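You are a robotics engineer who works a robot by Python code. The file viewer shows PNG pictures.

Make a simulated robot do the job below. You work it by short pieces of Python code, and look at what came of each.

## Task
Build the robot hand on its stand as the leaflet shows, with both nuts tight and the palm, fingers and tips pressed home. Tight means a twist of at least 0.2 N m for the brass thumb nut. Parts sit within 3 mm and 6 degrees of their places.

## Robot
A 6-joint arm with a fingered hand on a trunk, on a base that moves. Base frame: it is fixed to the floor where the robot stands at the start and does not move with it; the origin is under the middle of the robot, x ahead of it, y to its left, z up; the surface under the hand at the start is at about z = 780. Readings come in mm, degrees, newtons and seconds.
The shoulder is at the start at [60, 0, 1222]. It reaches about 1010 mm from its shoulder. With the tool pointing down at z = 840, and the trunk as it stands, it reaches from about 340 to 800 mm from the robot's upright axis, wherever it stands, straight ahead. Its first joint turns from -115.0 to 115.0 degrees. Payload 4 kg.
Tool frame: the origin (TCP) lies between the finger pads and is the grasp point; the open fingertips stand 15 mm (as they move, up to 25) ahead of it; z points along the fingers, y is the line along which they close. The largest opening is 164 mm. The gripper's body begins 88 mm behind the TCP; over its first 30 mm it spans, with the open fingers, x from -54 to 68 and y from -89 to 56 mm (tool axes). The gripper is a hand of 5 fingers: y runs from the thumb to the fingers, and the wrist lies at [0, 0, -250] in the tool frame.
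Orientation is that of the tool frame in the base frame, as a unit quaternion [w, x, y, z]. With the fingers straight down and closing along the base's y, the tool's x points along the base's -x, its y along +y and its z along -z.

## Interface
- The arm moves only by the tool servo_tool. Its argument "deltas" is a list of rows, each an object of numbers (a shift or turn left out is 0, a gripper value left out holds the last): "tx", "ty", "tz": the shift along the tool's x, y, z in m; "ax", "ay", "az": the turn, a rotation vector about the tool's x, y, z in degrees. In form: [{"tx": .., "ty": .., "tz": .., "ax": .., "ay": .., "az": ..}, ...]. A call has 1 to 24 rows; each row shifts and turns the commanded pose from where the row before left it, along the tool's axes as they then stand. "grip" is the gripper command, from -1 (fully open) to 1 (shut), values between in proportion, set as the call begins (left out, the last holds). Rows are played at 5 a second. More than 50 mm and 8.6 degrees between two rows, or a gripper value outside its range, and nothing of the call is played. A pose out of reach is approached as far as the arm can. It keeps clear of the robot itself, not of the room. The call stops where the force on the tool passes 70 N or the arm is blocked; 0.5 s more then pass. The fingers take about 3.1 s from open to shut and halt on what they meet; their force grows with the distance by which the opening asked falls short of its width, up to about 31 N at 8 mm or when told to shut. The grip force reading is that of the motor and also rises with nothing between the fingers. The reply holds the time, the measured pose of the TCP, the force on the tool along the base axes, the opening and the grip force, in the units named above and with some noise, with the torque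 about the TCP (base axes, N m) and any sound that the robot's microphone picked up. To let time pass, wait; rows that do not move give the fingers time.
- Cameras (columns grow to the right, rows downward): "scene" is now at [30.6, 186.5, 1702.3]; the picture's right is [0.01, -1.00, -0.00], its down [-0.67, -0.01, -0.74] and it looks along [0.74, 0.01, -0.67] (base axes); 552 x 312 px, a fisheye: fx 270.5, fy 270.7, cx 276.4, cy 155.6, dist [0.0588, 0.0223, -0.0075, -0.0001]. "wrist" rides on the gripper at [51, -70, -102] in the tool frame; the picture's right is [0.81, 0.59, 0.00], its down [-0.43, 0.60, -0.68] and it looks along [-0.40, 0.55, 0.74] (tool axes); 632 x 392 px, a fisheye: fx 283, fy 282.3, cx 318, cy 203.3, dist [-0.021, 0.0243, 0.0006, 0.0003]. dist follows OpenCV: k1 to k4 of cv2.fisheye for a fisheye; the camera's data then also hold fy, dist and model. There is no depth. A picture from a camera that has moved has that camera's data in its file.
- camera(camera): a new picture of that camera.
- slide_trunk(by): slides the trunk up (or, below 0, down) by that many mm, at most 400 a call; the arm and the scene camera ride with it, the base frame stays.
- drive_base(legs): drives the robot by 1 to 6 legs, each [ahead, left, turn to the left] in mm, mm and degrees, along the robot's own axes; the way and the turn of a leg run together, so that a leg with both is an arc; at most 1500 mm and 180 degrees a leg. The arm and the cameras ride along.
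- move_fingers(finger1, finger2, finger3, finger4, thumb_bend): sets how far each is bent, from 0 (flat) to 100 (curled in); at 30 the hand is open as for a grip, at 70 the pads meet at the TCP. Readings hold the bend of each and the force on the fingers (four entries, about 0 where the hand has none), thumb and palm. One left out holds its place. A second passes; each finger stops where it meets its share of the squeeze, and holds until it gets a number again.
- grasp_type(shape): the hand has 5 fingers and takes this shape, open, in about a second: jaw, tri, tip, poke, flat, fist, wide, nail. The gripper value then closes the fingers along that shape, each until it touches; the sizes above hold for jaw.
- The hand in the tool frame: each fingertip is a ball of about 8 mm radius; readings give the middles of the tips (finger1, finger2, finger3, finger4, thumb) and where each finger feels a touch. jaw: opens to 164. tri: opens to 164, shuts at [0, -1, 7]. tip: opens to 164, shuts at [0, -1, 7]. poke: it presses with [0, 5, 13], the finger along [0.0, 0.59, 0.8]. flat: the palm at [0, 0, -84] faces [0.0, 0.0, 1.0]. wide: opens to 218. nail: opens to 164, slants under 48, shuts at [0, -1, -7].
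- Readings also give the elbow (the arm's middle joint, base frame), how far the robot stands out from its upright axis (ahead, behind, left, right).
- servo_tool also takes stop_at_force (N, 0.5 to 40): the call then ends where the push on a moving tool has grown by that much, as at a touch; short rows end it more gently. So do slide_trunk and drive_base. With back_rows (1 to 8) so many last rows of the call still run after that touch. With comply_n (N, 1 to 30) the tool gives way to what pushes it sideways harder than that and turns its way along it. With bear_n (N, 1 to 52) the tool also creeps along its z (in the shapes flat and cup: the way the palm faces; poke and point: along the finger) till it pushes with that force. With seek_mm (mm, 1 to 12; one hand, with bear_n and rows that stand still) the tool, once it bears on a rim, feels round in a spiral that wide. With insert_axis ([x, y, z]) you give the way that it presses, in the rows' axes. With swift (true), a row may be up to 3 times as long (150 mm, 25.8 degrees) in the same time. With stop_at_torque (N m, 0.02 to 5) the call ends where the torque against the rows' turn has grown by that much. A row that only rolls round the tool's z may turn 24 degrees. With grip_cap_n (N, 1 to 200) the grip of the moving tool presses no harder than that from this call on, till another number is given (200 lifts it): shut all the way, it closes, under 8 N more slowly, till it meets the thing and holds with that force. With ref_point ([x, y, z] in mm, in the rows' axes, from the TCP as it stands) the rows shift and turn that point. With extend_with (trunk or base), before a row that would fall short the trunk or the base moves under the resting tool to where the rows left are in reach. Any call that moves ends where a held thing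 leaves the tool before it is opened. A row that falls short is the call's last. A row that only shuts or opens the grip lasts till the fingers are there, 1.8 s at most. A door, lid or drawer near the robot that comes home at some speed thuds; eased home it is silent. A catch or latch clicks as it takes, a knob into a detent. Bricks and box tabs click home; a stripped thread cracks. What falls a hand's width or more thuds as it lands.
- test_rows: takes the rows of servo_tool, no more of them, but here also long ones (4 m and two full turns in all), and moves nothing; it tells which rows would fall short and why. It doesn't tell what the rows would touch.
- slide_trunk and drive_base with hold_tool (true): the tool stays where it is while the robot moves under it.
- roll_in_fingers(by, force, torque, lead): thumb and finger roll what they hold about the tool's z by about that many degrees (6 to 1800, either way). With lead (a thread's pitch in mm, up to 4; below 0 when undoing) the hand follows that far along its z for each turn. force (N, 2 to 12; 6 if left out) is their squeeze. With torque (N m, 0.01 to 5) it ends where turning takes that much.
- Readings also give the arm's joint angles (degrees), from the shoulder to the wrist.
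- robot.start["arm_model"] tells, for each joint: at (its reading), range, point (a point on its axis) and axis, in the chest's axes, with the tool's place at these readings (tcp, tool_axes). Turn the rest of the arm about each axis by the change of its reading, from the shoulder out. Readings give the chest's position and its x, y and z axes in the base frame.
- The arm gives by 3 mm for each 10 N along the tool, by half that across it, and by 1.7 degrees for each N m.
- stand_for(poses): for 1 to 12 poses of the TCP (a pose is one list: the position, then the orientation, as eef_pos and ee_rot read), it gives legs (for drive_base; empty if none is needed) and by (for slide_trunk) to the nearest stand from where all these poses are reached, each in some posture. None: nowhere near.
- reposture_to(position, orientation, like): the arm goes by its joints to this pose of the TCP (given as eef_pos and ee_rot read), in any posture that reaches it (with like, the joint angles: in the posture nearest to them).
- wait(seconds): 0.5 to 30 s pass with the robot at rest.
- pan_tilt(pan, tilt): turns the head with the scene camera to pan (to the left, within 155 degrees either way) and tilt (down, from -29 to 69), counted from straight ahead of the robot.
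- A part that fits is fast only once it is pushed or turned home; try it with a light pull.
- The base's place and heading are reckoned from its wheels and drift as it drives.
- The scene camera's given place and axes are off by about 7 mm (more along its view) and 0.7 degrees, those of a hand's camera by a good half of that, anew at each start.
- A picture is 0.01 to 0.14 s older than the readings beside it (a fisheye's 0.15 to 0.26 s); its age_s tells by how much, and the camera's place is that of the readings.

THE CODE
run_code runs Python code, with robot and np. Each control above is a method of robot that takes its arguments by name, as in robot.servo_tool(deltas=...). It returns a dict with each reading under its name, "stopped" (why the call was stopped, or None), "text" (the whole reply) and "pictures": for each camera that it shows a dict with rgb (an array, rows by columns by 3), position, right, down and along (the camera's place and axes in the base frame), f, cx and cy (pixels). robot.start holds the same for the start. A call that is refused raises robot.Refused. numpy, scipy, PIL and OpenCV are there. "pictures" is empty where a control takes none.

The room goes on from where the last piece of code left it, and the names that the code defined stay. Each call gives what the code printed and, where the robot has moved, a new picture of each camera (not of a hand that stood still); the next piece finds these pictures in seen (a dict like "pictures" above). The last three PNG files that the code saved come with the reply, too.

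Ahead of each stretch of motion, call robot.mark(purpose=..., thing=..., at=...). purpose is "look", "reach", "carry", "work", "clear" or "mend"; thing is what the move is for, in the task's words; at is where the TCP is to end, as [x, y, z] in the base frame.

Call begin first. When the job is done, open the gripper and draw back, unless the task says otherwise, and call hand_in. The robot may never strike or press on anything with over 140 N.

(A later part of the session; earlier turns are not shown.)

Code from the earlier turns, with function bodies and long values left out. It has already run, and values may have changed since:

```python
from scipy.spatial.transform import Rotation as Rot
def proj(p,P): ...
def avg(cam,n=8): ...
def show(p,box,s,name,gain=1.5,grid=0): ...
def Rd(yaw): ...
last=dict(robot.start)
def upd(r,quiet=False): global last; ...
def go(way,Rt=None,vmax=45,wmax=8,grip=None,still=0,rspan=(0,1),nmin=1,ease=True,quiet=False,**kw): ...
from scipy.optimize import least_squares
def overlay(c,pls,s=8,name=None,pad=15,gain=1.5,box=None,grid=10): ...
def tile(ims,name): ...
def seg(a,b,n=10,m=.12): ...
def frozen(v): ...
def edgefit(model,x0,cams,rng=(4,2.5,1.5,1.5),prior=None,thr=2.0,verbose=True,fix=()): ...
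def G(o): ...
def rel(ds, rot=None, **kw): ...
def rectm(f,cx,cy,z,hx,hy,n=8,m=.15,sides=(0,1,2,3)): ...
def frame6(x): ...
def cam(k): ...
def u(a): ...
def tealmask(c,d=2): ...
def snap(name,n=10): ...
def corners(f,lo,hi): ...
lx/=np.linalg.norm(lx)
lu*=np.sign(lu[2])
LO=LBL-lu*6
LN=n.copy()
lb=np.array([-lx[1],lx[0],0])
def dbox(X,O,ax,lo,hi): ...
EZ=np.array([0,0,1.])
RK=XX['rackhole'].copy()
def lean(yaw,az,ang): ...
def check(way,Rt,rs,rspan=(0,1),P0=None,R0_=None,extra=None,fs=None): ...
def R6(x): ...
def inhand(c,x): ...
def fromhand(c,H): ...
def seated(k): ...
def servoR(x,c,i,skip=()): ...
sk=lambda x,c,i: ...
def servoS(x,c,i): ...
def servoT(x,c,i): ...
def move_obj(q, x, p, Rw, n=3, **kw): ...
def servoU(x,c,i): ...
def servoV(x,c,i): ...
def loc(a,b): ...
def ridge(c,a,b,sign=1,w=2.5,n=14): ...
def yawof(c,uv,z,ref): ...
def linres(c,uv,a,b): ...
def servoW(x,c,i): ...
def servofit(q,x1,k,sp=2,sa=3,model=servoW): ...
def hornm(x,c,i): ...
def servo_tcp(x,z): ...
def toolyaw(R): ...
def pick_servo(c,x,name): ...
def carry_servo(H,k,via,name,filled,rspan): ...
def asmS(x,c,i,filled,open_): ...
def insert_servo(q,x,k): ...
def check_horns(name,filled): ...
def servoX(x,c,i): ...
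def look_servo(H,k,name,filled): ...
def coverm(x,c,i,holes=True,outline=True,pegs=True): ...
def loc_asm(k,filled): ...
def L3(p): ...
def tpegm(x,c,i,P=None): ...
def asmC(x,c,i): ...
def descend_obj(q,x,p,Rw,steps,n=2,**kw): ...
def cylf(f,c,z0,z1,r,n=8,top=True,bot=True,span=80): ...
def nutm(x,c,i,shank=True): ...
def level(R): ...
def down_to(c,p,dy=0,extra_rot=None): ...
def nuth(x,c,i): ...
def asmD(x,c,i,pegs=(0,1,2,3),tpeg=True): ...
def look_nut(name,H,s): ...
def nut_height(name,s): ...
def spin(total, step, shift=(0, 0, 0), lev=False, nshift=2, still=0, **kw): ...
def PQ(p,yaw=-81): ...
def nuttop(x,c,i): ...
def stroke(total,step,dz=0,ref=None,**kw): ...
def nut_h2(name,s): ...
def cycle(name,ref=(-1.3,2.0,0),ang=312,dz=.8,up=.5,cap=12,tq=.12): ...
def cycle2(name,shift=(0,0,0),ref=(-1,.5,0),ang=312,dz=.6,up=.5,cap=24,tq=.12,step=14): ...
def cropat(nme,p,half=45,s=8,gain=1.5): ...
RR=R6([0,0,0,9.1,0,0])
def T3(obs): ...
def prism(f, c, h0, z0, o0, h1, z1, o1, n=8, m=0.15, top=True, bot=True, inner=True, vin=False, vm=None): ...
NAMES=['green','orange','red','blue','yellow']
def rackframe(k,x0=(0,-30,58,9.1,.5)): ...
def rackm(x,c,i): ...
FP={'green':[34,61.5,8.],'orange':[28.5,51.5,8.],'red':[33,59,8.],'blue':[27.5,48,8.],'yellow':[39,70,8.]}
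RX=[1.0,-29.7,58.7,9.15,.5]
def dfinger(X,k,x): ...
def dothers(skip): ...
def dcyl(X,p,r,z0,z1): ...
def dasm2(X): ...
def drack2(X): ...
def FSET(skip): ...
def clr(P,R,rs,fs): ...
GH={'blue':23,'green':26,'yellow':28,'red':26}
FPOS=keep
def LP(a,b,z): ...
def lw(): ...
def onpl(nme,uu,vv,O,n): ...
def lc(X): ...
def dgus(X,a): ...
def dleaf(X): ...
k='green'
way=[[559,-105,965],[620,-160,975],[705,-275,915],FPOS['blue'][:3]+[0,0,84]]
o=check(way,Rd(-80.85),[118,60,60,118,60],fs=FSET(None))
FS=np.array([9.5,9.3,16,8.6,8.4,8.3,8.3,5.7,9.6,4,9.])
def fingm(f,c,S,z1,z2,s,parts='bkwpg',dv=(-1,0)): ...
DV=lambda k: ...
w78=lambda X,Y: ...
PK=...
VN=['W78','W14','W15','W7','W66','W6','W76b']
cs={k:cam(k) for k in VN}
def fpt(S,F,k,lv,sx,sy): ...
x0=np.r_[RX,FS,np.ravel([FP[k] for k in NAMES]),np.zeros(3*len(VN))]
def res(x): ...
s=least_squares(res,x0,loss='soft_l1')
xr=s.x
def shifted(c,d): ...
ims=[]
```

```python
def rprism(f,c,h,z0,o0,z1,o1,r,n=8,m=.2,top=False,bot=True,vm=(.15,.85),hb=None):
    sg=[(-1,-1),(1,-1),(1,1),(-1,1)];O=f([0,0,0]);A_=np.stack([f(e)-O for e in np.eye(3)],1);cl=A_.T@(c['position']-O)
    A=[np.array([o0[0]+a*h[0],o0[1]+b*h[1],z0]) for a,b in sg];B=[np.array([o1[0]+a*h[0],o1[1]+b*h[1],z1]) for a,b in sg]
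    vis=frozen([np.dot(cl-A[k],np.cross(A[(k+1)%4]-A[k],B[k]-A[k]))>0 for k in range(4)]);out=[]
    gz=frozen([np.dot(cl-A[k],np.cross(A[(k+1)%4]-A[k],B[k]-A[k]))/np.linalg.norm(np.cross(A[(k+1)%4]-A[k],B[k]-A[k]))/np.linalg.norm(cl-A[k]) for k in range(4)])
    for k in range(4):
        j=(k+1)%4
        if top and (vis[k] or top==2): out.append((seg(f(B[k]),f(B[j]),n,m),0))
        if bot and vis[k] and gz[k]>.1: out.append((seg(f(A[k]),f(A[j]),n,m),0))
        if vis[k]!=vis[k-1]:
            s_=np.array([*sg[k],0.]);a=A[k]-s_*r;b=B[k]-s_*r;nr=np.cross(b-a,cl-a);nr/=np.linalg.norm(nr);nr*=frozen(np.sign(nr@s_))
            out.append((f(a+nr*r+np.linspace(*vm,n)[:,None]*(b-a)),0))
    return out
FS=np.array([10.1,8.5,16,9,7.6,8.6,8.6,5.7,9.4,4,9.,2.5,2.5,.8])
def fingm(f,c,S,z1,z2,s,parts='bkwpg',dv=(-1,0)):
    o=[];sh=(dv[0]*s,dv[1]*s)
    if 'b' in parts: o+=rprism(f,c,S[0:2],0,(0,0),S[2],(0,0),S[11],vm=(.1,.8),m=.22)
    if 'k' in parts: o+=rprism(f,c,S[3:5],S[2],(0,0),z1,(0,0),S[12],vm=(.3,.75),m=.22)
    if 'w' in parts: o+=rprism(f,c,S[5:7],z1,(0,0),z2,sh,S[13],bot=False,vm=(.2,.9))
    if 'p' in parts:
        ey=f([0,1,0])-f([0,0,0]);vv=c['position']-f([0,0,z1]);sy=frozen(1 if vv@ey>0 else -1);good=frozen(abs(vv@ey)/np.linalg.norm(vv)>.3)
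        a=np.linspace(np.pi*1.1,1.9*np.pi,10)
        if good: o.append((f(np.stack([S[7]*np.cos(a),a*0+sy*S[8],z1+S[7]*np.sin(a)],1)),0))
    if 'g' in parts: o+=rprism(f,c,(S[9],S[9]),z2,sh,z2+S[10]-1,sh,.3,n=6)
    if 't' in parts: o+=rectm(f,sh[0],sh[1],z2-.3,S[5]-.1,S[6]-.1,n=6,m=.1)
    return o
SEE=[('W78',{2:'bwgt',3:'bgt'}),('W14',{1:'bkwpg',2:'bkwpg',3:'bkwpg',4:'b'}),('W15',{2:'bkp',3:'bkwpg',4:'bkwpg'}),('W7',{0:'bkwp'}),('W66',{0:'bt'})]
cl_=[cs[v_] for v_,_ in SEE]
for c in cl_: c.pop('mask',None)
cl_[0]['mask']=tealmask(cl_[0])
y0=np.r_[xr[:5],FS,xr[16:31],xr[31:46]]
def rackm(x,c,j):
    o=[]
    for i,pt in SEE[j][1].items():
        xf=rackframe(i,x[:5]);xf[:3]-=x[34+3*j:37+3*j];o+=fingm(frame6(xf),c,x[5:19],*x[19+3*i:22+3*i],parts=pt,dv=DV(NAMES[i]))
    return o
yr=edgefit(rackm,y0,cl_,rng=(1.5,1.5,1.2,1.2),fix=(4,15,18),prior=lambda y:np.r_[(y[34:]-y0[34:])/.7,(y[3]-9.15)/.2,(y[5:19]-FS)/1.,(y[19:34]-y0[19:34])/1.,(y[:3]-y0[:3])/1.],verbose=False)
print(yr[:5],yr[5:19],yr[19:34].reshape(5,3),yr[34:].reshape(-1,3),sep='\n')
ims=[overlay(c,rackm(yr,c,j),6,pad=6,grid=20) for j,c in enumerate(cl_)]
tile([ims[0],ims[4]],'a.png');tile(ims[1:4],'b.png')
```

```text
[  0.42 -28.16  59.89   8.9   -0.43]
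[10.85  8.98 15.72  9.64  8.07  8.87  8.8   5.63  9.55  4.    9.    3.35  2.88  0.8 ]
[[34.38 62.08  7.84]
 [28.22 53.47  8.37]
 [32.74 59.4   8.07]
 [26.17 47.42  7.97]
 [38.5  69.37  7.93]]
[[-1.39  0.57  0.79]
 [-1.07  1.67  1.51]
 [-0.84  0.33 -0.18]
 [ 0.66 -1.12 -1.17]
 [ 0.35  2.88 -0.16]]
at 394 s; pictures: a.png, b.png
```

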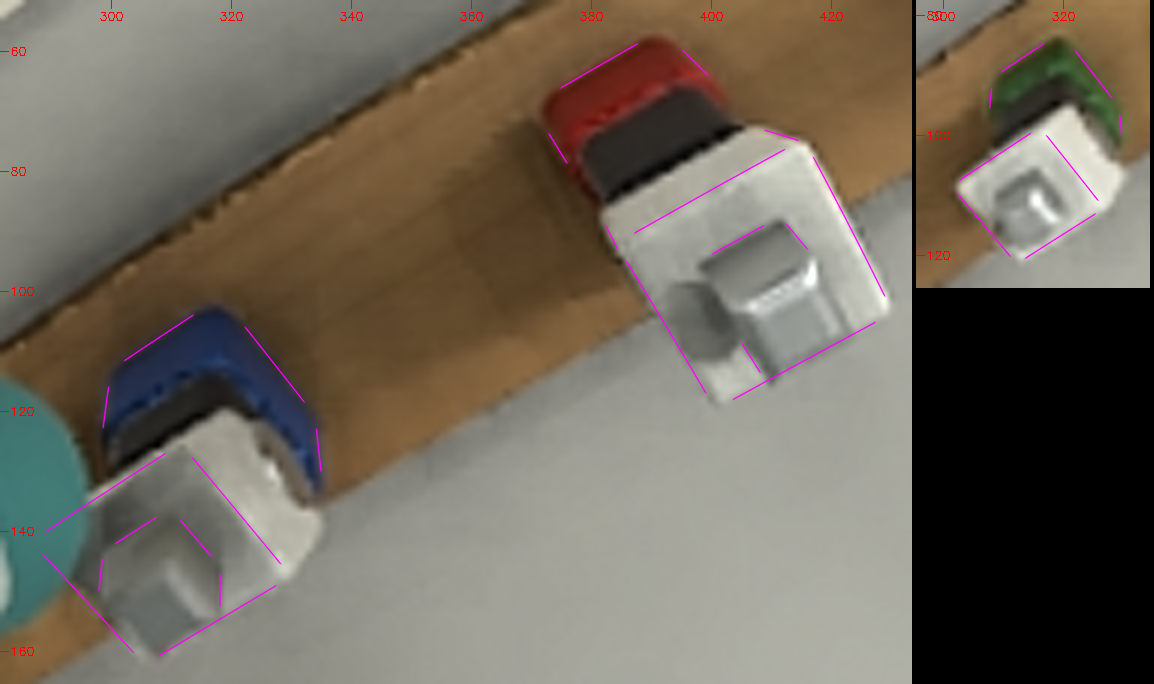

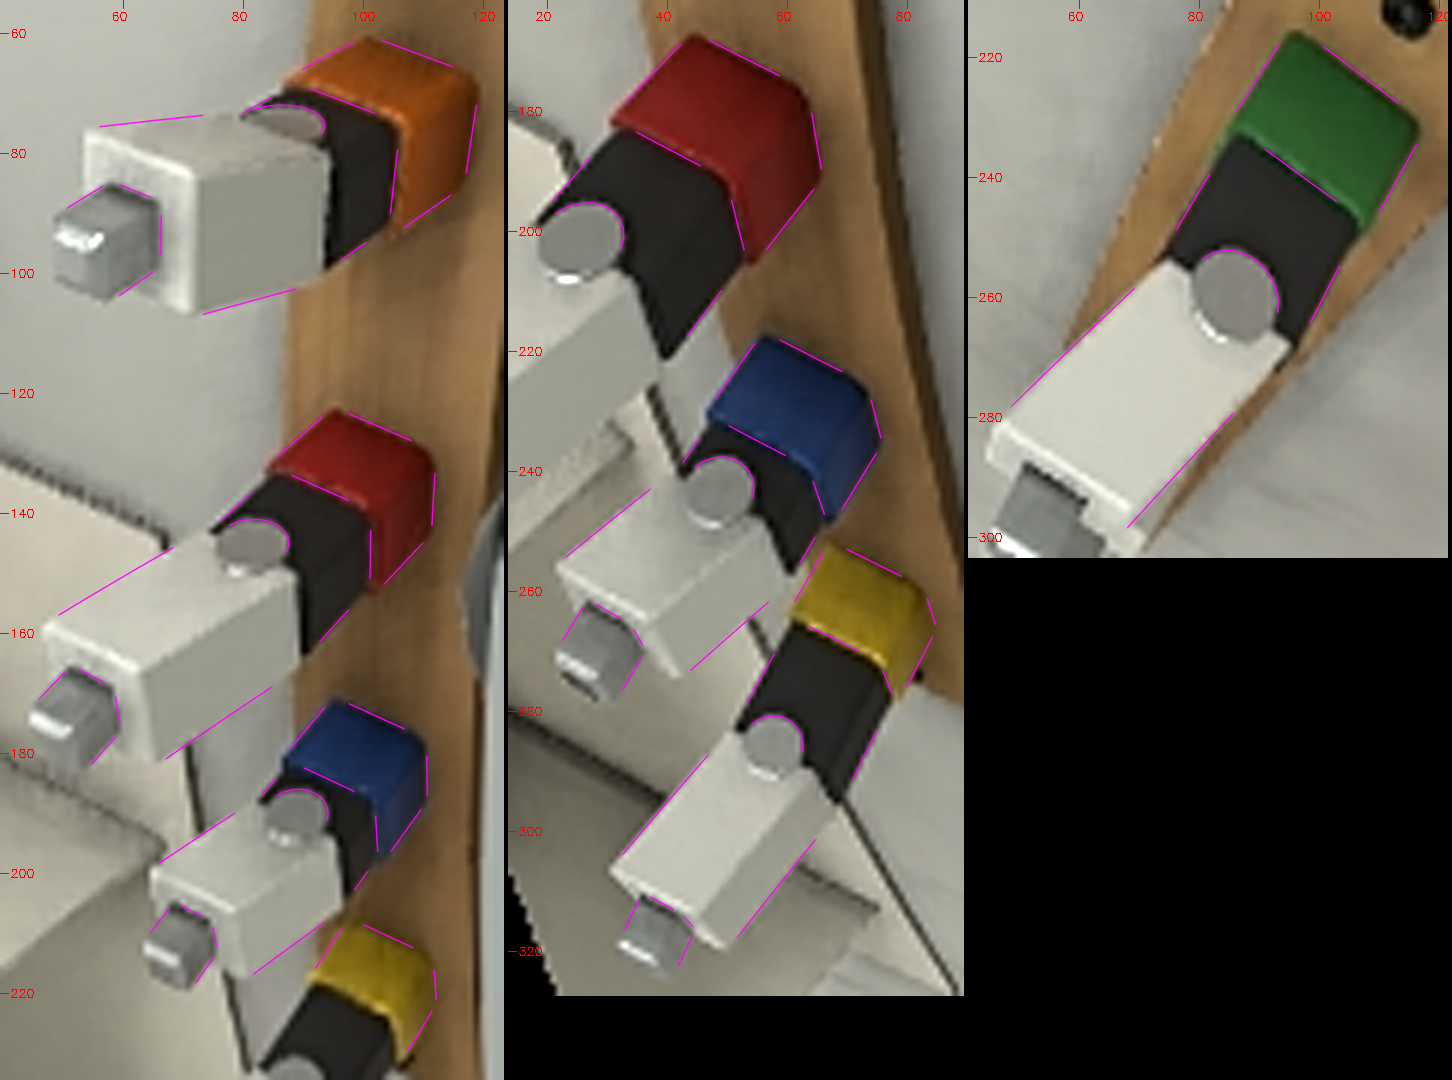

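```python
FS=yr[5:19].copy();FP={k:list(yr[19+3*i:22+3*i]) for i,k in enumerate(NAMES)}
for k in FP: FP[k][2]=8.
RX=[.4,-28.2,59.9,9.05,-.2];FPOS={k:rackframe(i,RX) for i,k in enumerate(NAMES)}
def fit_finger(c,k,x0,parts='bwgt',fix=(2,4,5),rng=(3,2,1.5,1.2),sp=None):
    pr=(lambda y:(y-np.array(x0))/np.array(sp)) if sp is not None else None
    return edgefit(lambda x,c,i:fingm(frame6(x),c,FS,*FP[k],parts=parts,dv=DV(k)),x0,[c],rng=rng,fix=fix,prior=pr)
c=cam('W78');c['mask']=tealmask(c)
x=fit_finger(c,'blue',FPOS['blue']+[1.4,-.6,-.5,0,0,0],'bgt',fix=(4,5),sp=[2,2,.7,.5,1,1]);print(x-FPOS['blue'])
GH={'blue':22,'green':25.5,'yellow':27,'red':25}
def to_tool(c,p,Rt,w=((.5,.12),(.5,.2),(0,.28),(0,.24),(0,.16)),**kw):
    Pc,Rc=c['tool'];d=np.array(p)-Pc;rv=np.degrees(Rot.from_matrix(Rt@Rc.T).as_rotvec())
    return rel([d*[a,a,b] for a,b in w],rot=[rv/2]*2,**kw)
tg=x[:3]+[0,0,GH['blue']+6.3]+u(9)*.6
r=to_tool(c,tg,Rd(-80.95),w=((.5,.08),(.5,.16),(0,.24),(0,.24),(0,.18),(0,.1)),grip_cap_n=26)
c=snap('W79');c['mask']=tealmask(c)
x=fit_finger(c,'blue',x,'bwgt',fix=(4,5),sp=[2,2,2,.5,1,1]);print('in hand',inhand(c,x)[0])
overlay(c,fingm(frame6(x),c,FS,*FP['blue'],parts='bkwpgt'),6,'a.png',pad=25,grid=20)
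```

```text
fit [ 690.47 -341.73  785.38    8.98    0.      0.  ] sd [0.36 0.2  0.81 0.34] n 77 medres px 0.15
[ 0.84 -0.52 -0.95 -0.07  0.    0.  ]
t=395.9 pos=[ 690.8 -342.4  814.5] yaw=-81.1 z_ax=[-0.002, 0.004, -1.0] F=[0.0, -0.1, 0.3] T=[0.02, 0.03, 0.0] open=51.8 gf=0.1 ff=[0.0, 0.0, 0.0, 0.0, 0.0, 0.0] stop=None
    joints allow a turn about the tool's z of: [190.0, -140.0]
fit [ 690.01 -342.71  783.19    8.92    0.      0.  ] sd [0.28 0.15 0.4  0.32] n 85 medres px 0.21
in hand [-0.87 -0.47 30.74]
at 396 s; pictures: scene, wrist, a.png
```

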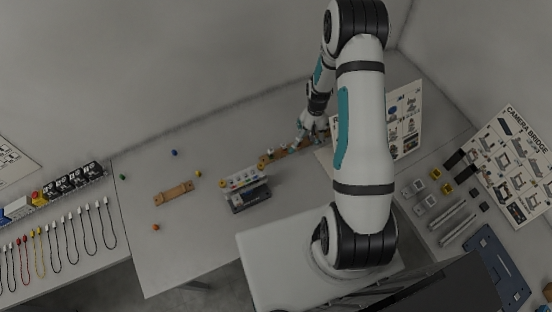

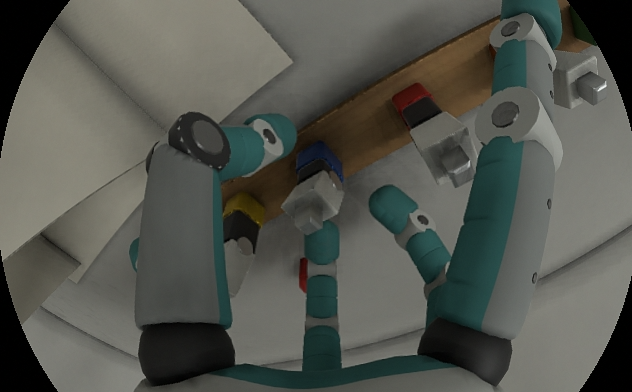

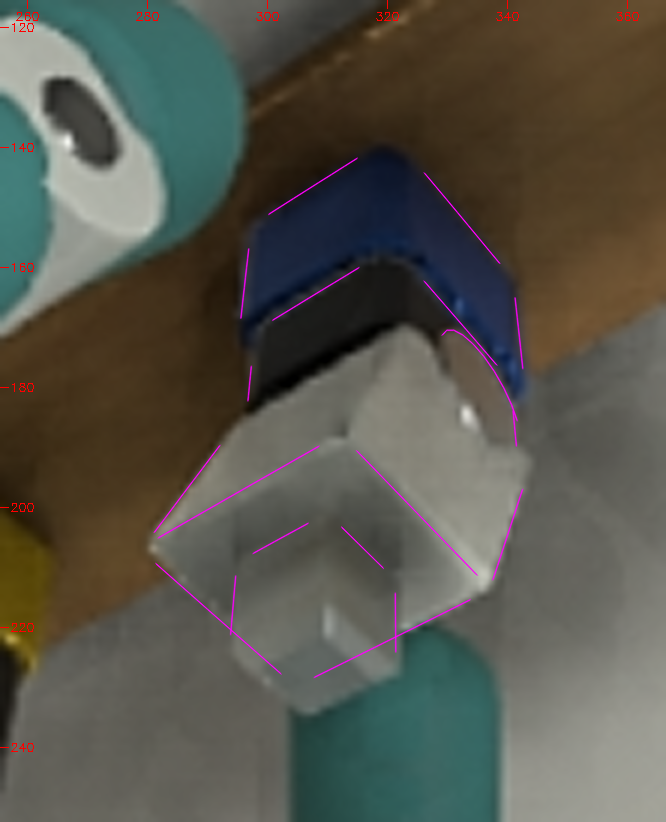

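```python
r=upd(robot.move_fingers(finger1=0,finger2=70,finger3=70,finger4=0,thumb_bend=70));print(r['fingertips'],r['bend'])
robot.mark(purpose='carry',thing='blue finger',at=[556,-77,940])
r=rel([[0,0,3],[0,0,5],[0,0,6],[0,0,8],[0,0,0],[0,0,0]],stop_at_force=20);print(r['fingertips'])
c=snap('W80');c['mask']=tealmask(c);Pc,Rc=c['tool']
x=fit_finger(c,'blue',fromhand(c,(np.array([-.5,-.5,29.5]),Rd(-81).T@R6([0,0,0,9,0,0]))),'bwgt',fix=(),rng=(5,3,2,1.5,1.2),sp=[2,2,2,2,3,3]);H=inhand(c,x);print('in hand',H[0])
overlay(c,fingm(frame6(x),c,FS,*FP['blue'],parts='bkwpgt'),6,'a.png',pad=40,grid=20)
```

```text
t=397.2 pos=[ 687.5 -341.4  817.1] yaw=-81.1 z_ax=[-0.002, 0.004, -1.0] F=[-6.1, -0.9, 7.9] T=[-0.05, -0.01, 0.01] open=108.6 gf=14.2 ff=[0.1, 3.6, 7.2, 0.0, 16.7, 0.1] stop=None
    mean force: [-1.45, -0.44, 1.45] | touch: [-, [6.8, 15.8, 11.9], [-10.0, 14.4, 13.2], -, [0.2, -6.0, 11.9]]
[[117.6, -39.2, -16.6], [12.9, 17.0, 11.5], [-12.4, 19.2, 13.2], [-117.1, -37.9, -14.3], [0.3, -11.5, 8.0]] [0.0, 62.0, 61.0, 0.0, 70.0]
t=398.9 pos=[ 691.1 -341.3  836.9] yaw=-81.1 z_ax=[-0.002, 0.004, -1.0] F=[0.0, 0.3, 0.0] T=[-0.01, -0.02, -0.02] open=99.2 gf=3.5 ff=[0.1, 2.9, 2.7, 0.0, 0.0, 0.0] stop=None
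    mean force: [-0.27, 0.23, 0.05] | touch: [-, [8.1, 12.9, 10.7], [-9.1, 15.3, 11.0], -, -] | joints allow a turn about the tool's z of: [190.0, -140.0]
[[109.8, -35.8, -10.0], [12.8, 12.0, 12.3], [-16.0, 13.9, 14.4], [-111.8, -36.3, -10.1], [-0.3, -11.6, 8.4]]
fit [ 693.74 -341.81  802.08    9.37    0.74   -2.77] sd [0.75 0.42 1.4  1.48 0.99 0.56] n 35 medres px 0.2
in hand [-0.69  3.21 33.66]
at 399 s; pictures: scene, wrist, a.png
```

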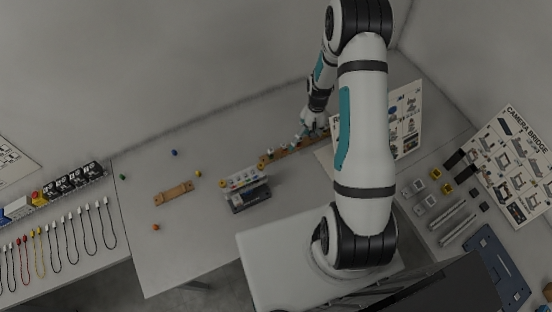

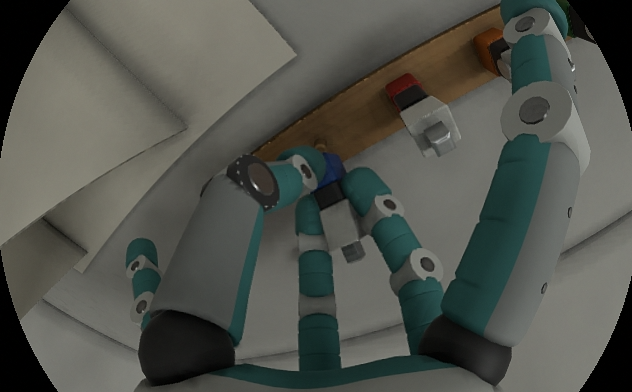

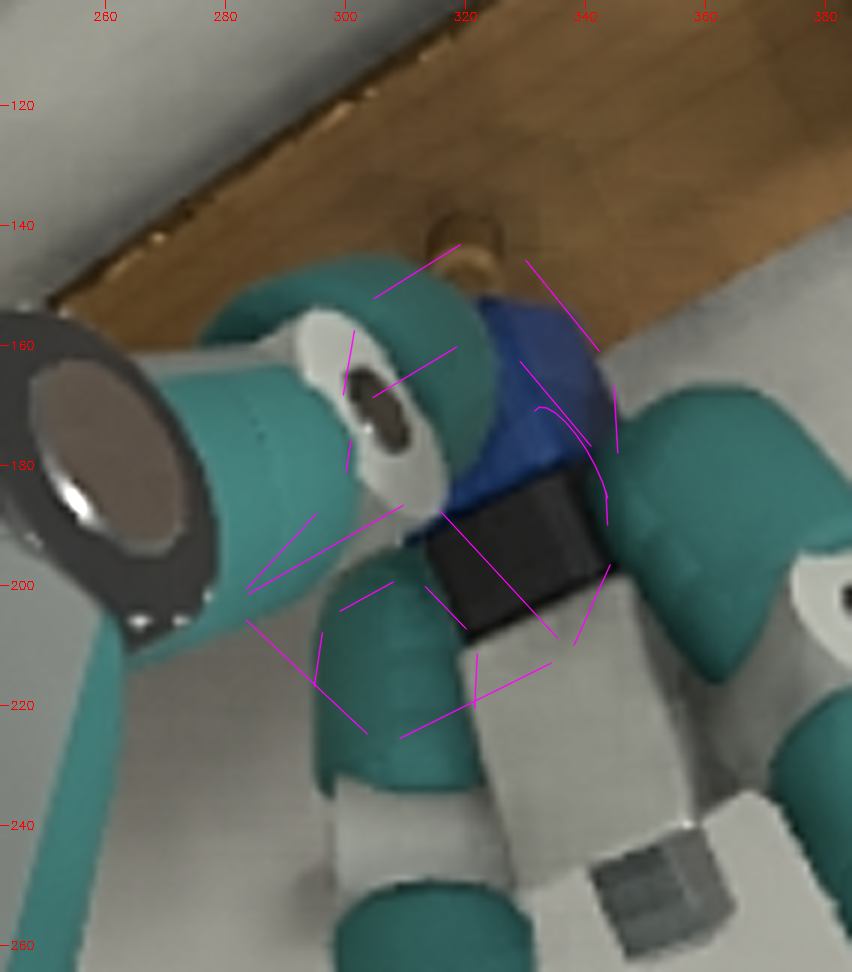

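```python
c=cam('W80');c.pop('mask',None)
show(c,(270,130,410,280),8,'a.png',1.8,10)
S=avg('scene',8);uv=proj(S,np.array([691,-341,830.]));print(uv)
show(S,(int(uv[0]-35),int(uv[1]-35),int(uv[0]+35),int(uv[1]+30)),12,'b.png',1.8,10)
print(last['text'])
```

```text
[309.96 134.38]
time: 398.9
eef_pos: [691.1, -341.3, 836.9]
ee_rot: [-0.002, 0.65, 0.76, 0.001]
ft_force: [0.0, 0.3, 0.0]
mean force: [-0.27, 0.23, 0.05]
torque: [-0.01, -0.02, -0.02]
opening: 99.2
gripper_force: 3.5
shape: fingers
bend: [8.0, 63.0, 61.0, 7.0, 69.0]
finger forces: [0.1, 2.9, 2.7, 0.0, 0.0, 0.0]
fingertips: [[109.8, -35.8, -10.0], [12.8, 12.0, 12.3], [-16.0, 13.9, 14.4], [-111.8, -36.3, -10.1], [-0.3, -11.6, 8.4]]
touch: [-, [8.1, 12.9, 10.7], [-9.1, 15.3, 11.0], -, -]
joint angles: [16.9, 46.0, 0.0, 109.4, 0.5, 24.6, -26.0]
elbow: [495.1, -287.7, 1436.3]
joints allow a turn about the tool's z of: [190.0, -140.0]
trunk travel left (down, up): [-750.0, 240.0]
robot x, y, heading: [166.3, -203.3, 0.2]
stands out: [582.0, 343.0, 314.0, 314.0]
chest position: [167.0, -205.3, 1221.9]
chest axes: [[1.0, 0.0044, -0.0017], [-0.0044, 1.0, -0.0002], [0.0017, 0.0002, 1.0]]
head pan, tilt: [-18.0, 59.9]
at 399 s; pictures: a.png, b.png
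```

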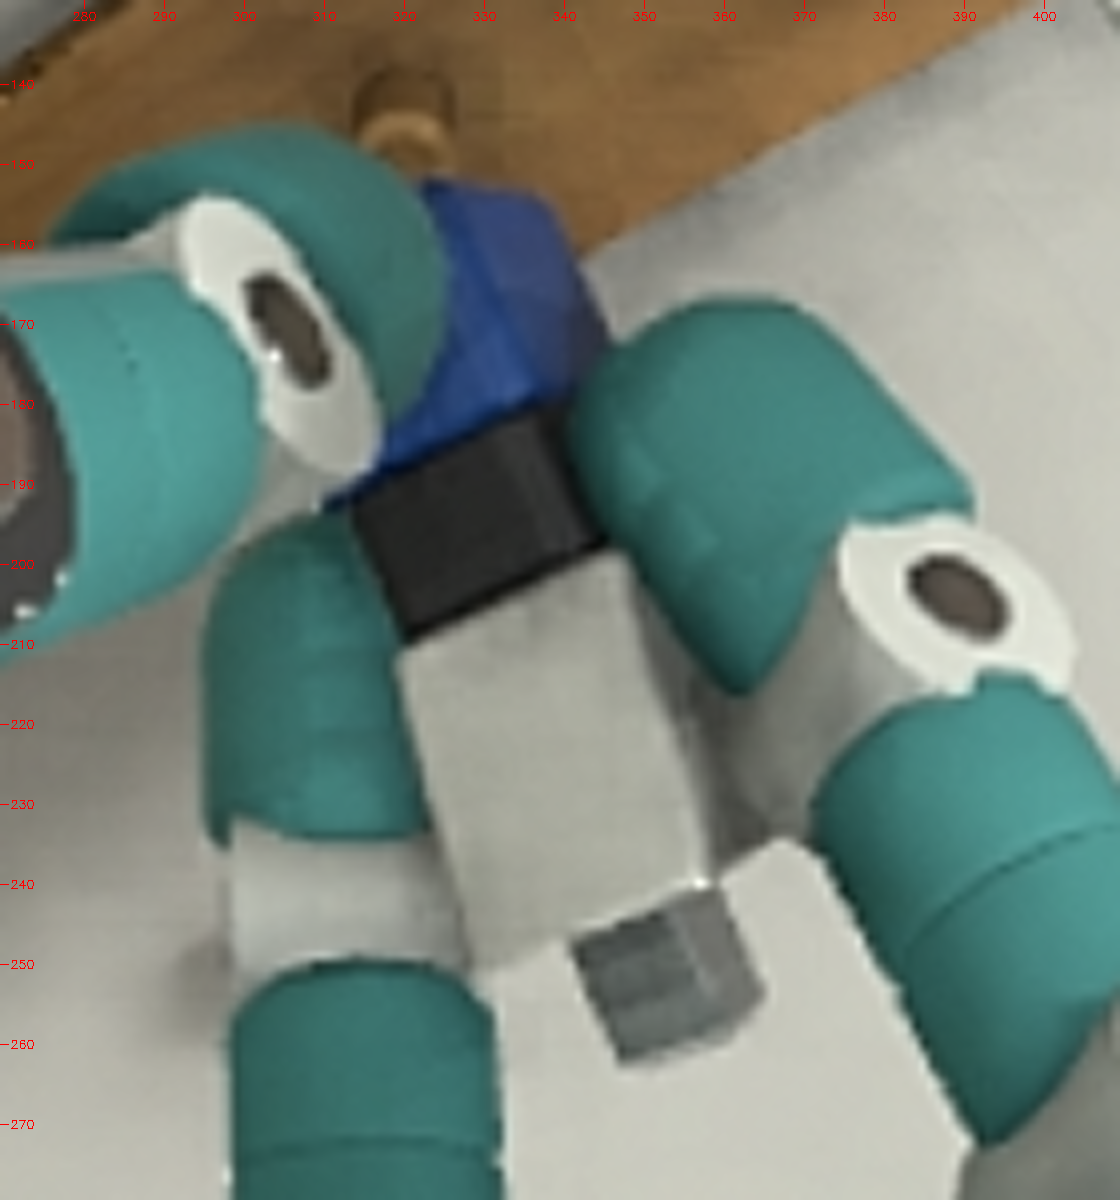

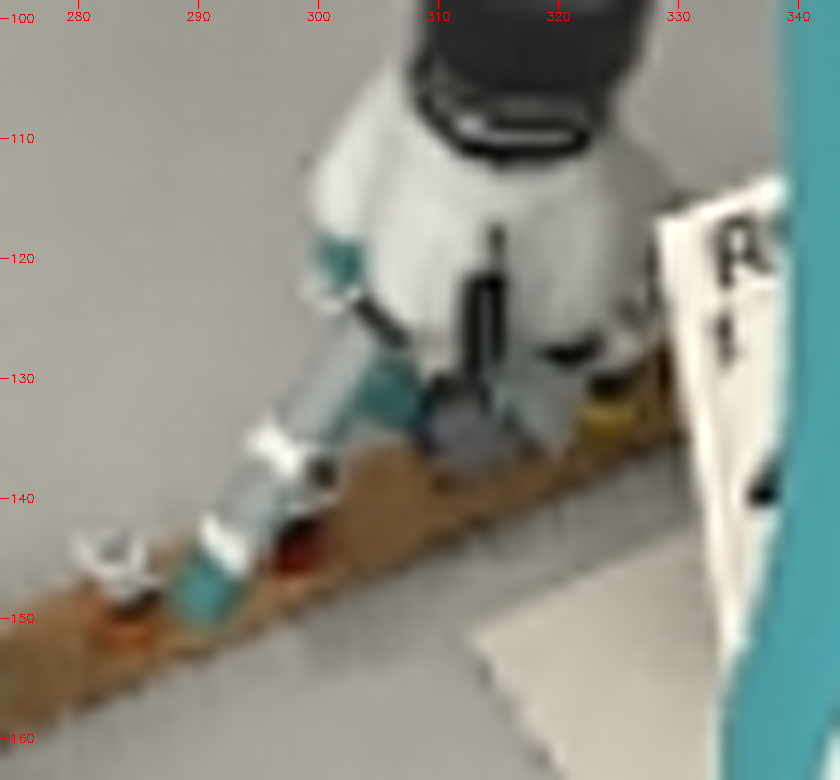

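```python
z1,z2,s_=FP['blue'];w=8.7
PP=[([-w-8,w,z2],(358.7,239.7)),([-w-8,-w,z2],(328.3,251.2)),([-w,w,z1],(347.3,198.5)),([-w,-w,z1],(319,210.7)),([w-8,w,z2],(368,233.7)),([-12,4,z2+8],(360,257)),([-12,-4,z2+8],(346.5,262)),([-4,4,z2+8],(365.3,253.3)),([-10.3,-7.5,15.7],(309.5,192.5)),([9.5,8.3,0],(338,154.3))]
Pc,Rc=c['tool']
def rs_(x): return (proj(c,frame6(x)([p for p,_ in PP]))-np.array([q_ for _,q_ in PP])).ravel()
s=least_squares(rs_,np.r_[Pc+[-3,0,-25],9,0,45],loss='soft_l1');x=s.x;print(x,rs_(x).round(1))
x=fit_finger(c,'blue',x,'wg',fix=(),rng=(1.5,1.2),sp=[1,1,1,2,2,2]);H=inhand(c,x);print(H[0],H[1],sep='\n')
overlay(c,fingm(frame6(x),c,FS,*FP['blue'],parts='bkwpgt'),7,'a.png',pad=30,grid=10,gain=1.8)
tp=np.array(last['fingertips']);print('tips in part frame',(tp-H[0])@H[1]);print('dist',dfinger((tp-H[0])@H[1],'blue',np.zeros(6)))
f=frame6(x);print('world corners z',f(corners(lambda p:np.array(p,float),(-11,-9,0),(11,9,16)))[:,2].round(1),'top',f([-8,0,z2+9]))
```

```text
[ 688.8  -342.02  807.28    9.      2.03   45.41] [ 0.5  0.5 -0.1  1.3 -0.5 -0.8 -0.8  0.7  1.  -0.   0.  -0.4 -0.4 -0.2 -0.7 -0.6  1.3 -0.2  0.1  0.2]
fit [ 689.04 -341.8   807.43    8.92    1.93   45.17] sd [0.62 0.45 0.48 1.01 0.85 1.12] n 50 medres px 0.13
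[ 0.07 -1.45 28.32]
[[ 0.01  1.   -0.03]
 [ 0.71  0.01  0.71]
 [ 0.71 -0.03 -0.71]]
tips in part frame [[ -50.26  110.29   -0.33]
 [  -1.71   13.33   20.47]
 [   0.83  -15.49   21.14]
 [ -52.97 -111.21    5.61]
 [ -21.28    0.05    6.89]]
dist [108.07   3.21   5.29 109.96  11.28]
world corners z [815.  826.2 815.5 826.8 799.4 810.6 799.9 811.2] top [ 723.27 -338.26  852.85]
at 399 s; pictures: a.png
```

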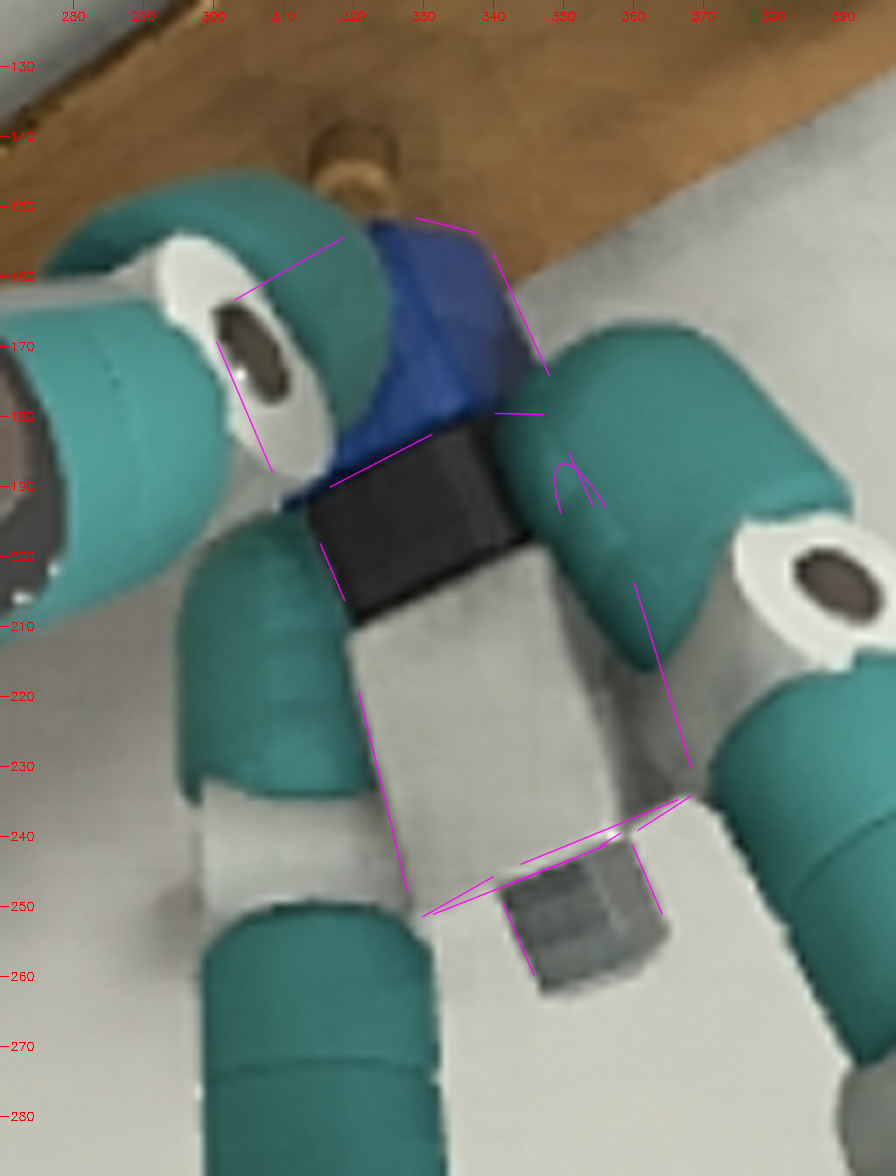

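```python
xb=x.copy();c=cam('W80');c['mask']=tealmask(c)
xred=fit_finger(c,'red',FPOS['red']+[.5,-1,-2,0,0,0],'bwgt',fix=(4,5),rng=(4,3,2,1.5,1.2),sp=[3,3,3,.5,1,1]);print('red',xred-FPOS['red'])
D0=xred[:3]+u(9.05-90)*59.9;print('dowel predicted',D0)
def dowm(x,c,i):
    f=frame6([*x[:3],0,0,0]);az=np.arctan2(*(c['position']-x[:3])[1::-1]);o=[]
    a=az+np.linspace(-1.3,1.3,12);o.append((f(np.stack([x[3]*np.cos(a),x[3]*np.sin(a),a*0],1)),0))
    a=az+np.linspace(-1.,1.,12);o.append((f(np.stack([x[3]*np.cos(a),x[3]*np.sin(a),a*0+x[4]],1)),0))
    o.append((seg(f([x[3]*np.cos(az+1.57),x[3]*np.sin(az+1.57),0]),f([x[3]*np.cos(az+1.57),x[3]*np.sin(az+1.57),x[4]]),6),0))
    o.append((seg(f([x[3]*np.cos(az-1.57),x[3]*np.sin(az-1.57),0]),f([x[3]*np.cos(az-1.57),x[3]*np.sin(az-1.57),x[4]*.6]),5),0))
    return o
c.pop('mask');xd=edgefit(dowm,np.r_[D0,3.8,7],[c],rng=(2,1.5,1.2),fix=(2,),thr=.8)
tile([overlay(c,dowm(xd,c,0),22,box=(305,130,340,162),gain=3,grid=5),show(c,(305,130,340,162),22,None,3,5)],'a.png')
overlay(c,fingm(frame6(xred),c,FS,*FP['red'],parts='bkwpgt'),6,'b.png')
print('part origin - dowel (local)',RR.T@(xb[:3]-xd[:3]))
```

```text
fit [ 681.09 -283.3   786.8     9.12    0.      0.  ] sd [0.25 0.11 0.46 0.34] n 84 medres px 0.19
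red [ 0.88 -1.25  0.46  0.07  0.    0.  ]
dowel predicted [ 690.52 -342.46  786.8 ]
fit [ 689.13 -341.82  786.8     3.07    7.17] sd [0.43 0.19 0.34 0.43] n 34 medres px 0.13
part origin - dowel (local) [-0.09  0.04 20.63]
at 399 s; pictures: a.png, b.png
```

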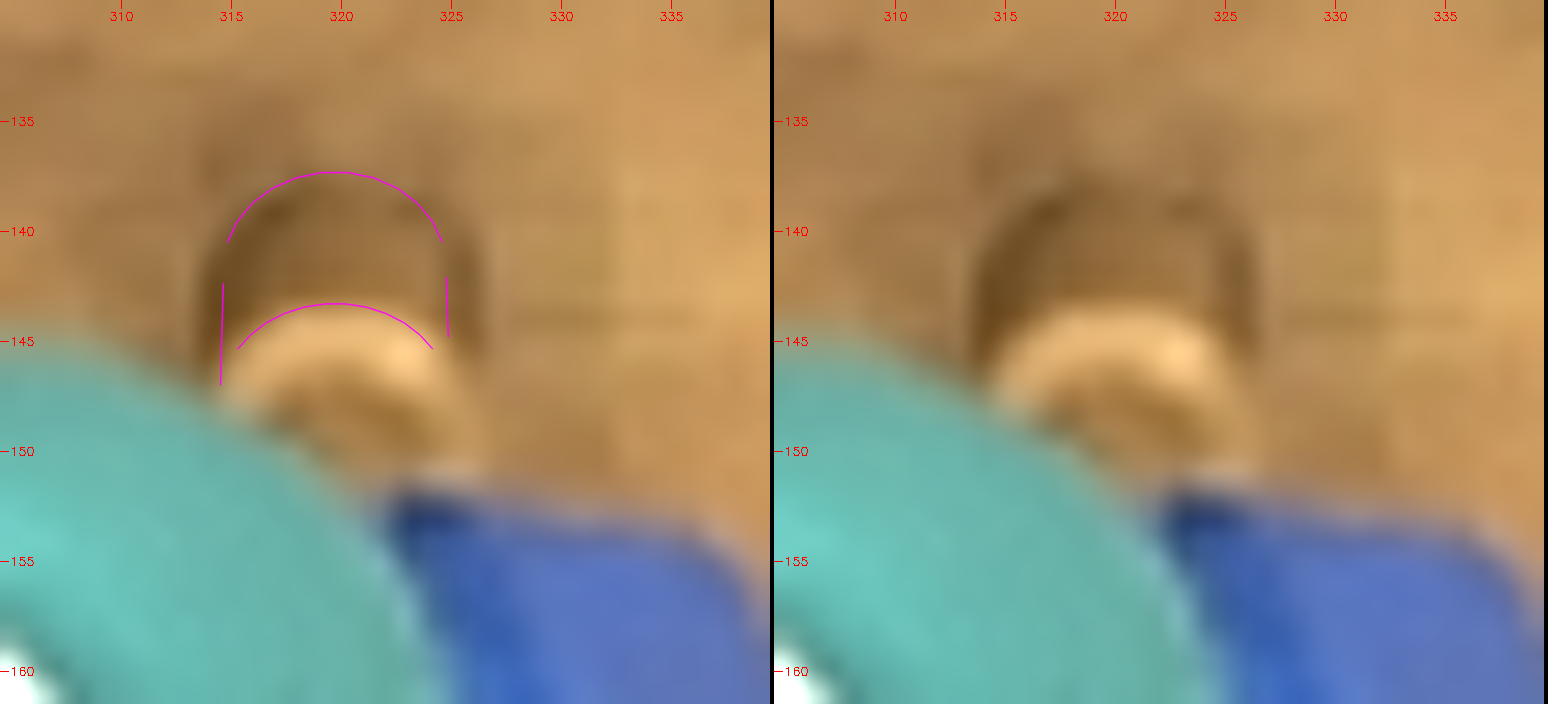

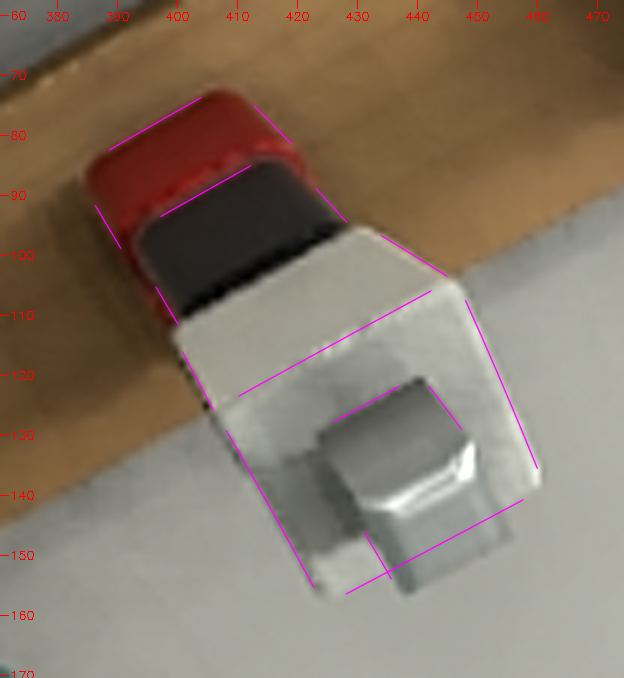

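```python
robot.mark(purpose='mend',thing='blue finger',at=[678,-344,822])
L_=lambda a,b,z:RR@np.array([a,b,z],float)
def mend_look(name,xb0,H0):
    c=snap(name);c['mask']=tealmask(c)
    xred_=fit_finger(c,'red',xred,'bwgt',fix=(4,5),rng=(4,3,2,1.5,1.2),sp=[3,3,3,.5,1,1]);D=xred_[:3]+u(9.05-90)*59.9+[-.3,.15,-.2]
    c2=dict(c);c2.pop('mask');x=fit_finger(c2,'blue',fromhand(c,H0) if xb0 is None else xb0,'wg',fix=(),rng=(3,2,1.5,1.2),sp=[1,1,1,2,2,3])
    print('origin',RR.T@(x[:3]-D),'pivot',RR.T@(frame6(x)([0,0,21])-D),'angles',x[3:],'in hand',inhand(c,x)[0],'tool',RR.T@(c['tool'][0]-D))
    overlay(c,fingm(frame6(x),c,FS,*FP['blue'],parts='bkwpgt')+cylf(frame6([*D,0,0,0]),c,0,8,4),6,'a.png',box=(260,120,400,280),grid=10,gain=1.8)
    return c,x,D
Hb=inhand(c,xb)
r=rel([L_(2,-.3,-1.5),L_(1,-.2,-3),L_(0,0,-3),L_(0,0,-2),L_(0,0,-1),[0,0,0],[0,0,0]],stop_at_force=2);print(r['fingertips'])
c,x,D=mend_look('W81',None,Hb)
```

```text
t=400.5 pos=[ 692.9 -340.5  824.6] yaw=-81.1 z_ax=[-0.002, 0.004, -1.0] F=[0.2, -0.6, -0.5] T=[0.03, -0.01, -0.01] open=99.2 gf=2.7 ff=[0.0, 2.9, 2.8, 0.0, 0.0, 0.0] stop=None
    mean force: [0.44, 0.28, -0.07] | touch: [-, [7.1, 13.1, 10.7], [-10.3, 15.1, 11.2], -, -] | joints allow a turn about the tool's z of: [190.0, -140.0]
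[[109.8, -35.8, -10.0], [12.8, 12.0, 12.3], [-16.0, 13.9, 14.4], [-111.8, -36.3, -10.1], [-0.3, -11.6, 8.4]]
fit [ 680.33 -282.6   786.25    9.12    0.      0.  ] sd [0.23 0.1  0.4  0.31] n 83 medres px 0.2
fit [ 691.59 -341.04  796.56    8.3     1.37   45.06] sd [0.54 0.47 0.42 1.41 1.21 1.43] n 52 medres px 0.15
origin [ 2.2   0.22 10.52] pivot [17.06 -0.44 25.35] angles [ 8.3   1.37 45.06] in hand [-0.18 -1.41 28.36] tool [ 3.62  0.26 38.88]
at 401 s; pictures: scene, wrist, a.png
```

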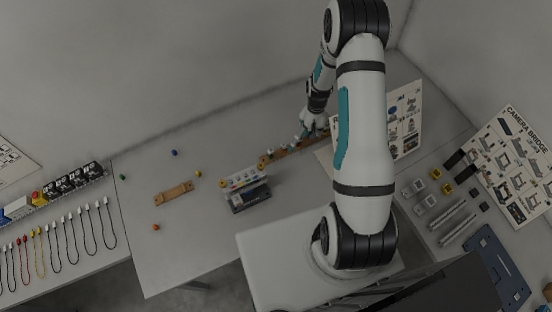

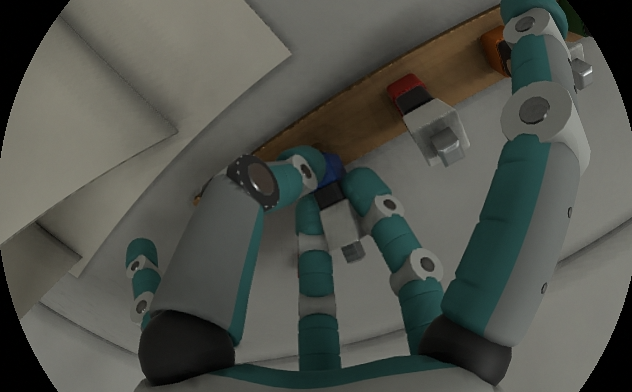

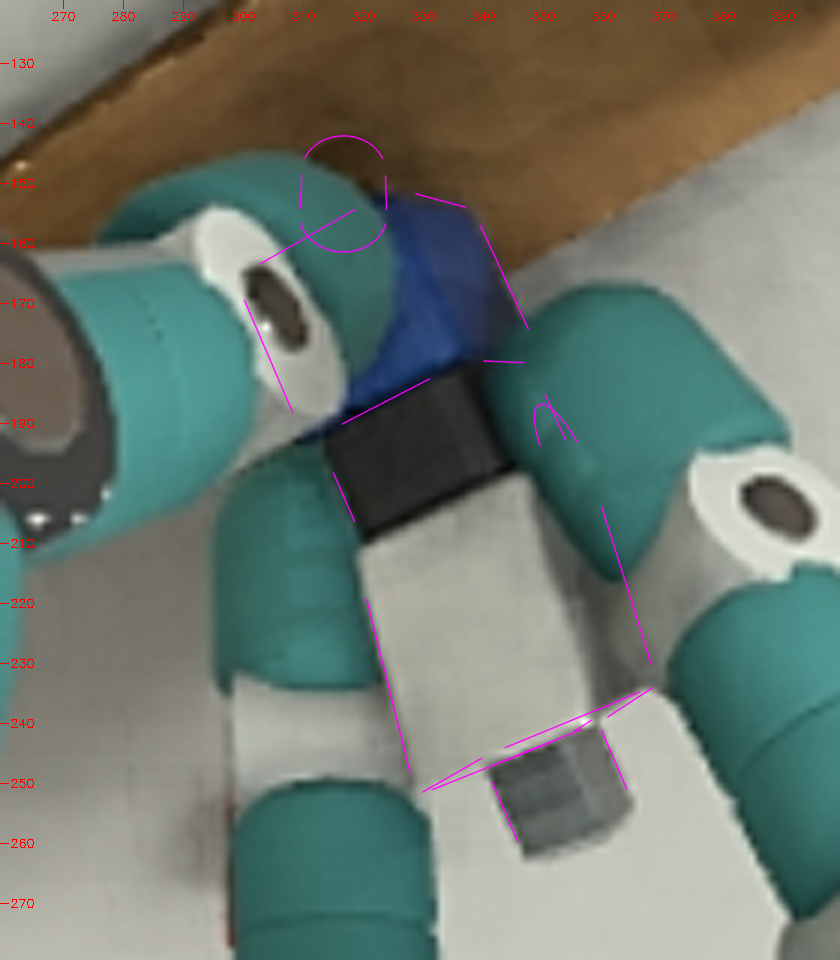

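```python
P0=np.array([17.06,-.44,25.35]);wp=np.array([[16.8,-.5,24.2],[16.6,-.5,23.4],[15.5,-.5,23.4],[13.9,-.45,23.9],[12.2,-.4,24.4],[10.4,-.35,24.7],[8.6,-.3,24.8]])
ds=[L_(*d) for d in np.diff(np.vstack([P0,wp]),axis=0)]
r=rel(ds+[[0,0,0]]*2,stop_at_force=3);print(r['fingertips'])
c=snap('W82');show(c,(260,120,400,280),6,'a.png',1.8,10);
```

```text
t=402.5 pos=[ 685.7 -342.4  824.1] yaw=-81.1 z_ax=[-0.002, 0.004, -1.0] F=[0.1, 1.0, -0.7] T=[0.03, 0.0, -0.03] open=99.2 gf=2.4 ff=[0.0, 2.6, 2.6, 0.0, 0.1, 0.0] stop=None
    mean force: [0.33, 0.08, -0.22] | touch: [-, [6.9, 14.2, 10.6], [-9.4, 15.5, 10.5], -, -] | joints allow a turn about the tool's z of: [200.0, -140.0]
[[109.8, -35.8, -10.0], [12.7, 13.4, 12.1], [-16.0, 13.9, 14.4], [-111.8, -36.3, -10.1], [-0.3, -11.6, 8.4]]
at 403 s; pictures: scene, wrist, a.png
```

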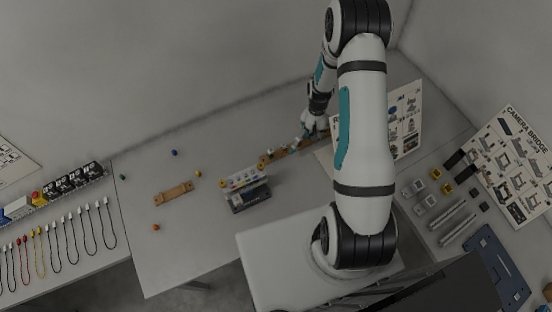

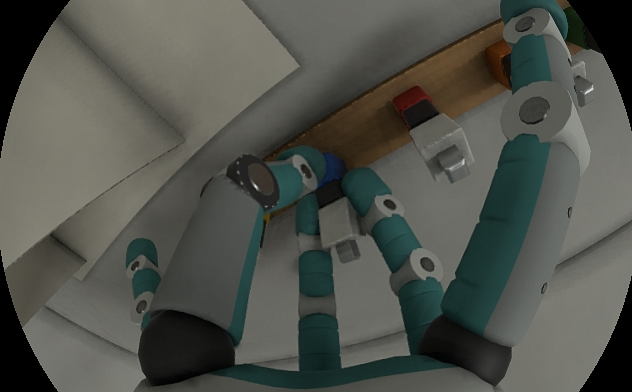

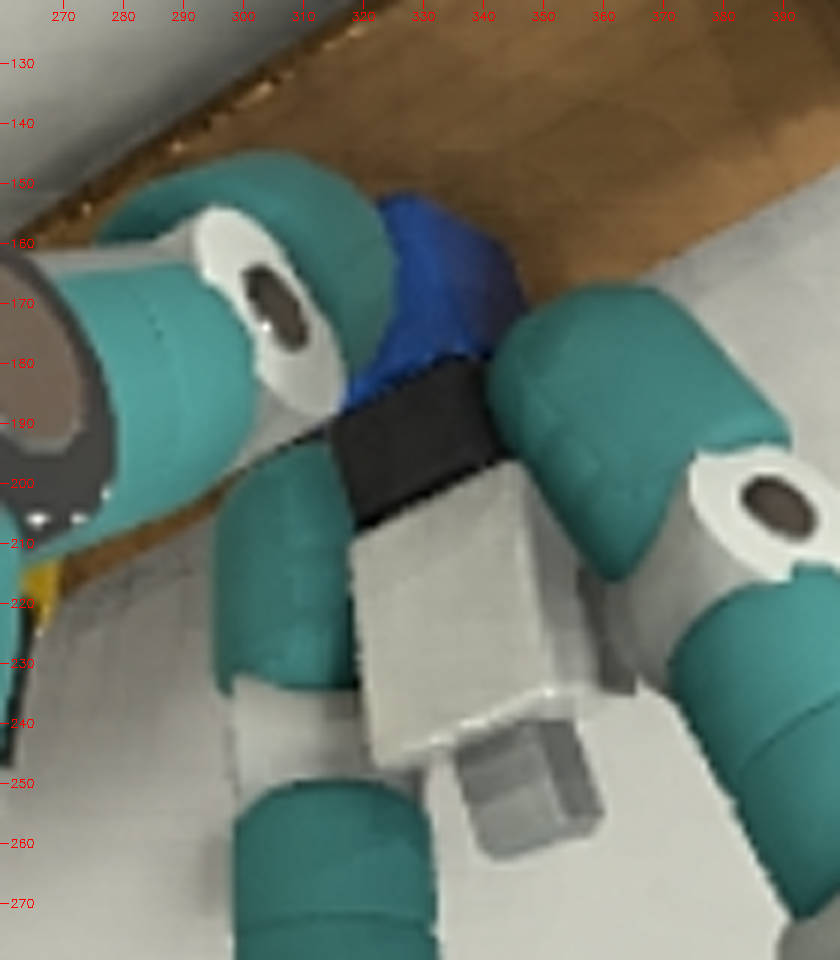

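```python
def guess(c,th):
    Pc,Rc=c['tool'];pv=Pc+Rc@(Hb[0]+Hb[1]@[0,0,21]);x=np.r_[0,0,0,8.6,1.4,th];x[:3]=pv-frame6(x)([0,0,21]);return x
c=cam('W82')
best=min(range(0,46),key=lambda th:np.abs(proj(c,frame6(guess(c,th))([[-16.7,8.7,47.4],[-16.7,-8.7,47.4]]))-[[350.5,234],[322,248]]).sum());print(best)
c,x,D=mend_look('W82',guess(c,best),Hb)
```

```text
33
fit [ 679.7  -283.75  786.41    9.24    0.      0.  ] sd [0.25 0.11 0.37 0.39] n 85 medres px 0.23
fit [ 687.78 -341.39  793.09    8.51    2.23   32.27] sd [1.17 0.67 0.6  1.18 1.15 1.86] n 48 medres px 0.23
origin [-0.81  1.51  6.88] pivot [10.39  0.62 24.62] angles [ 8.51  2.23 32.27] in hand [ 0.44  2.76 30.98] tool [-3.53  0.91 37.86]
at 403 s; pictures: a.png
```

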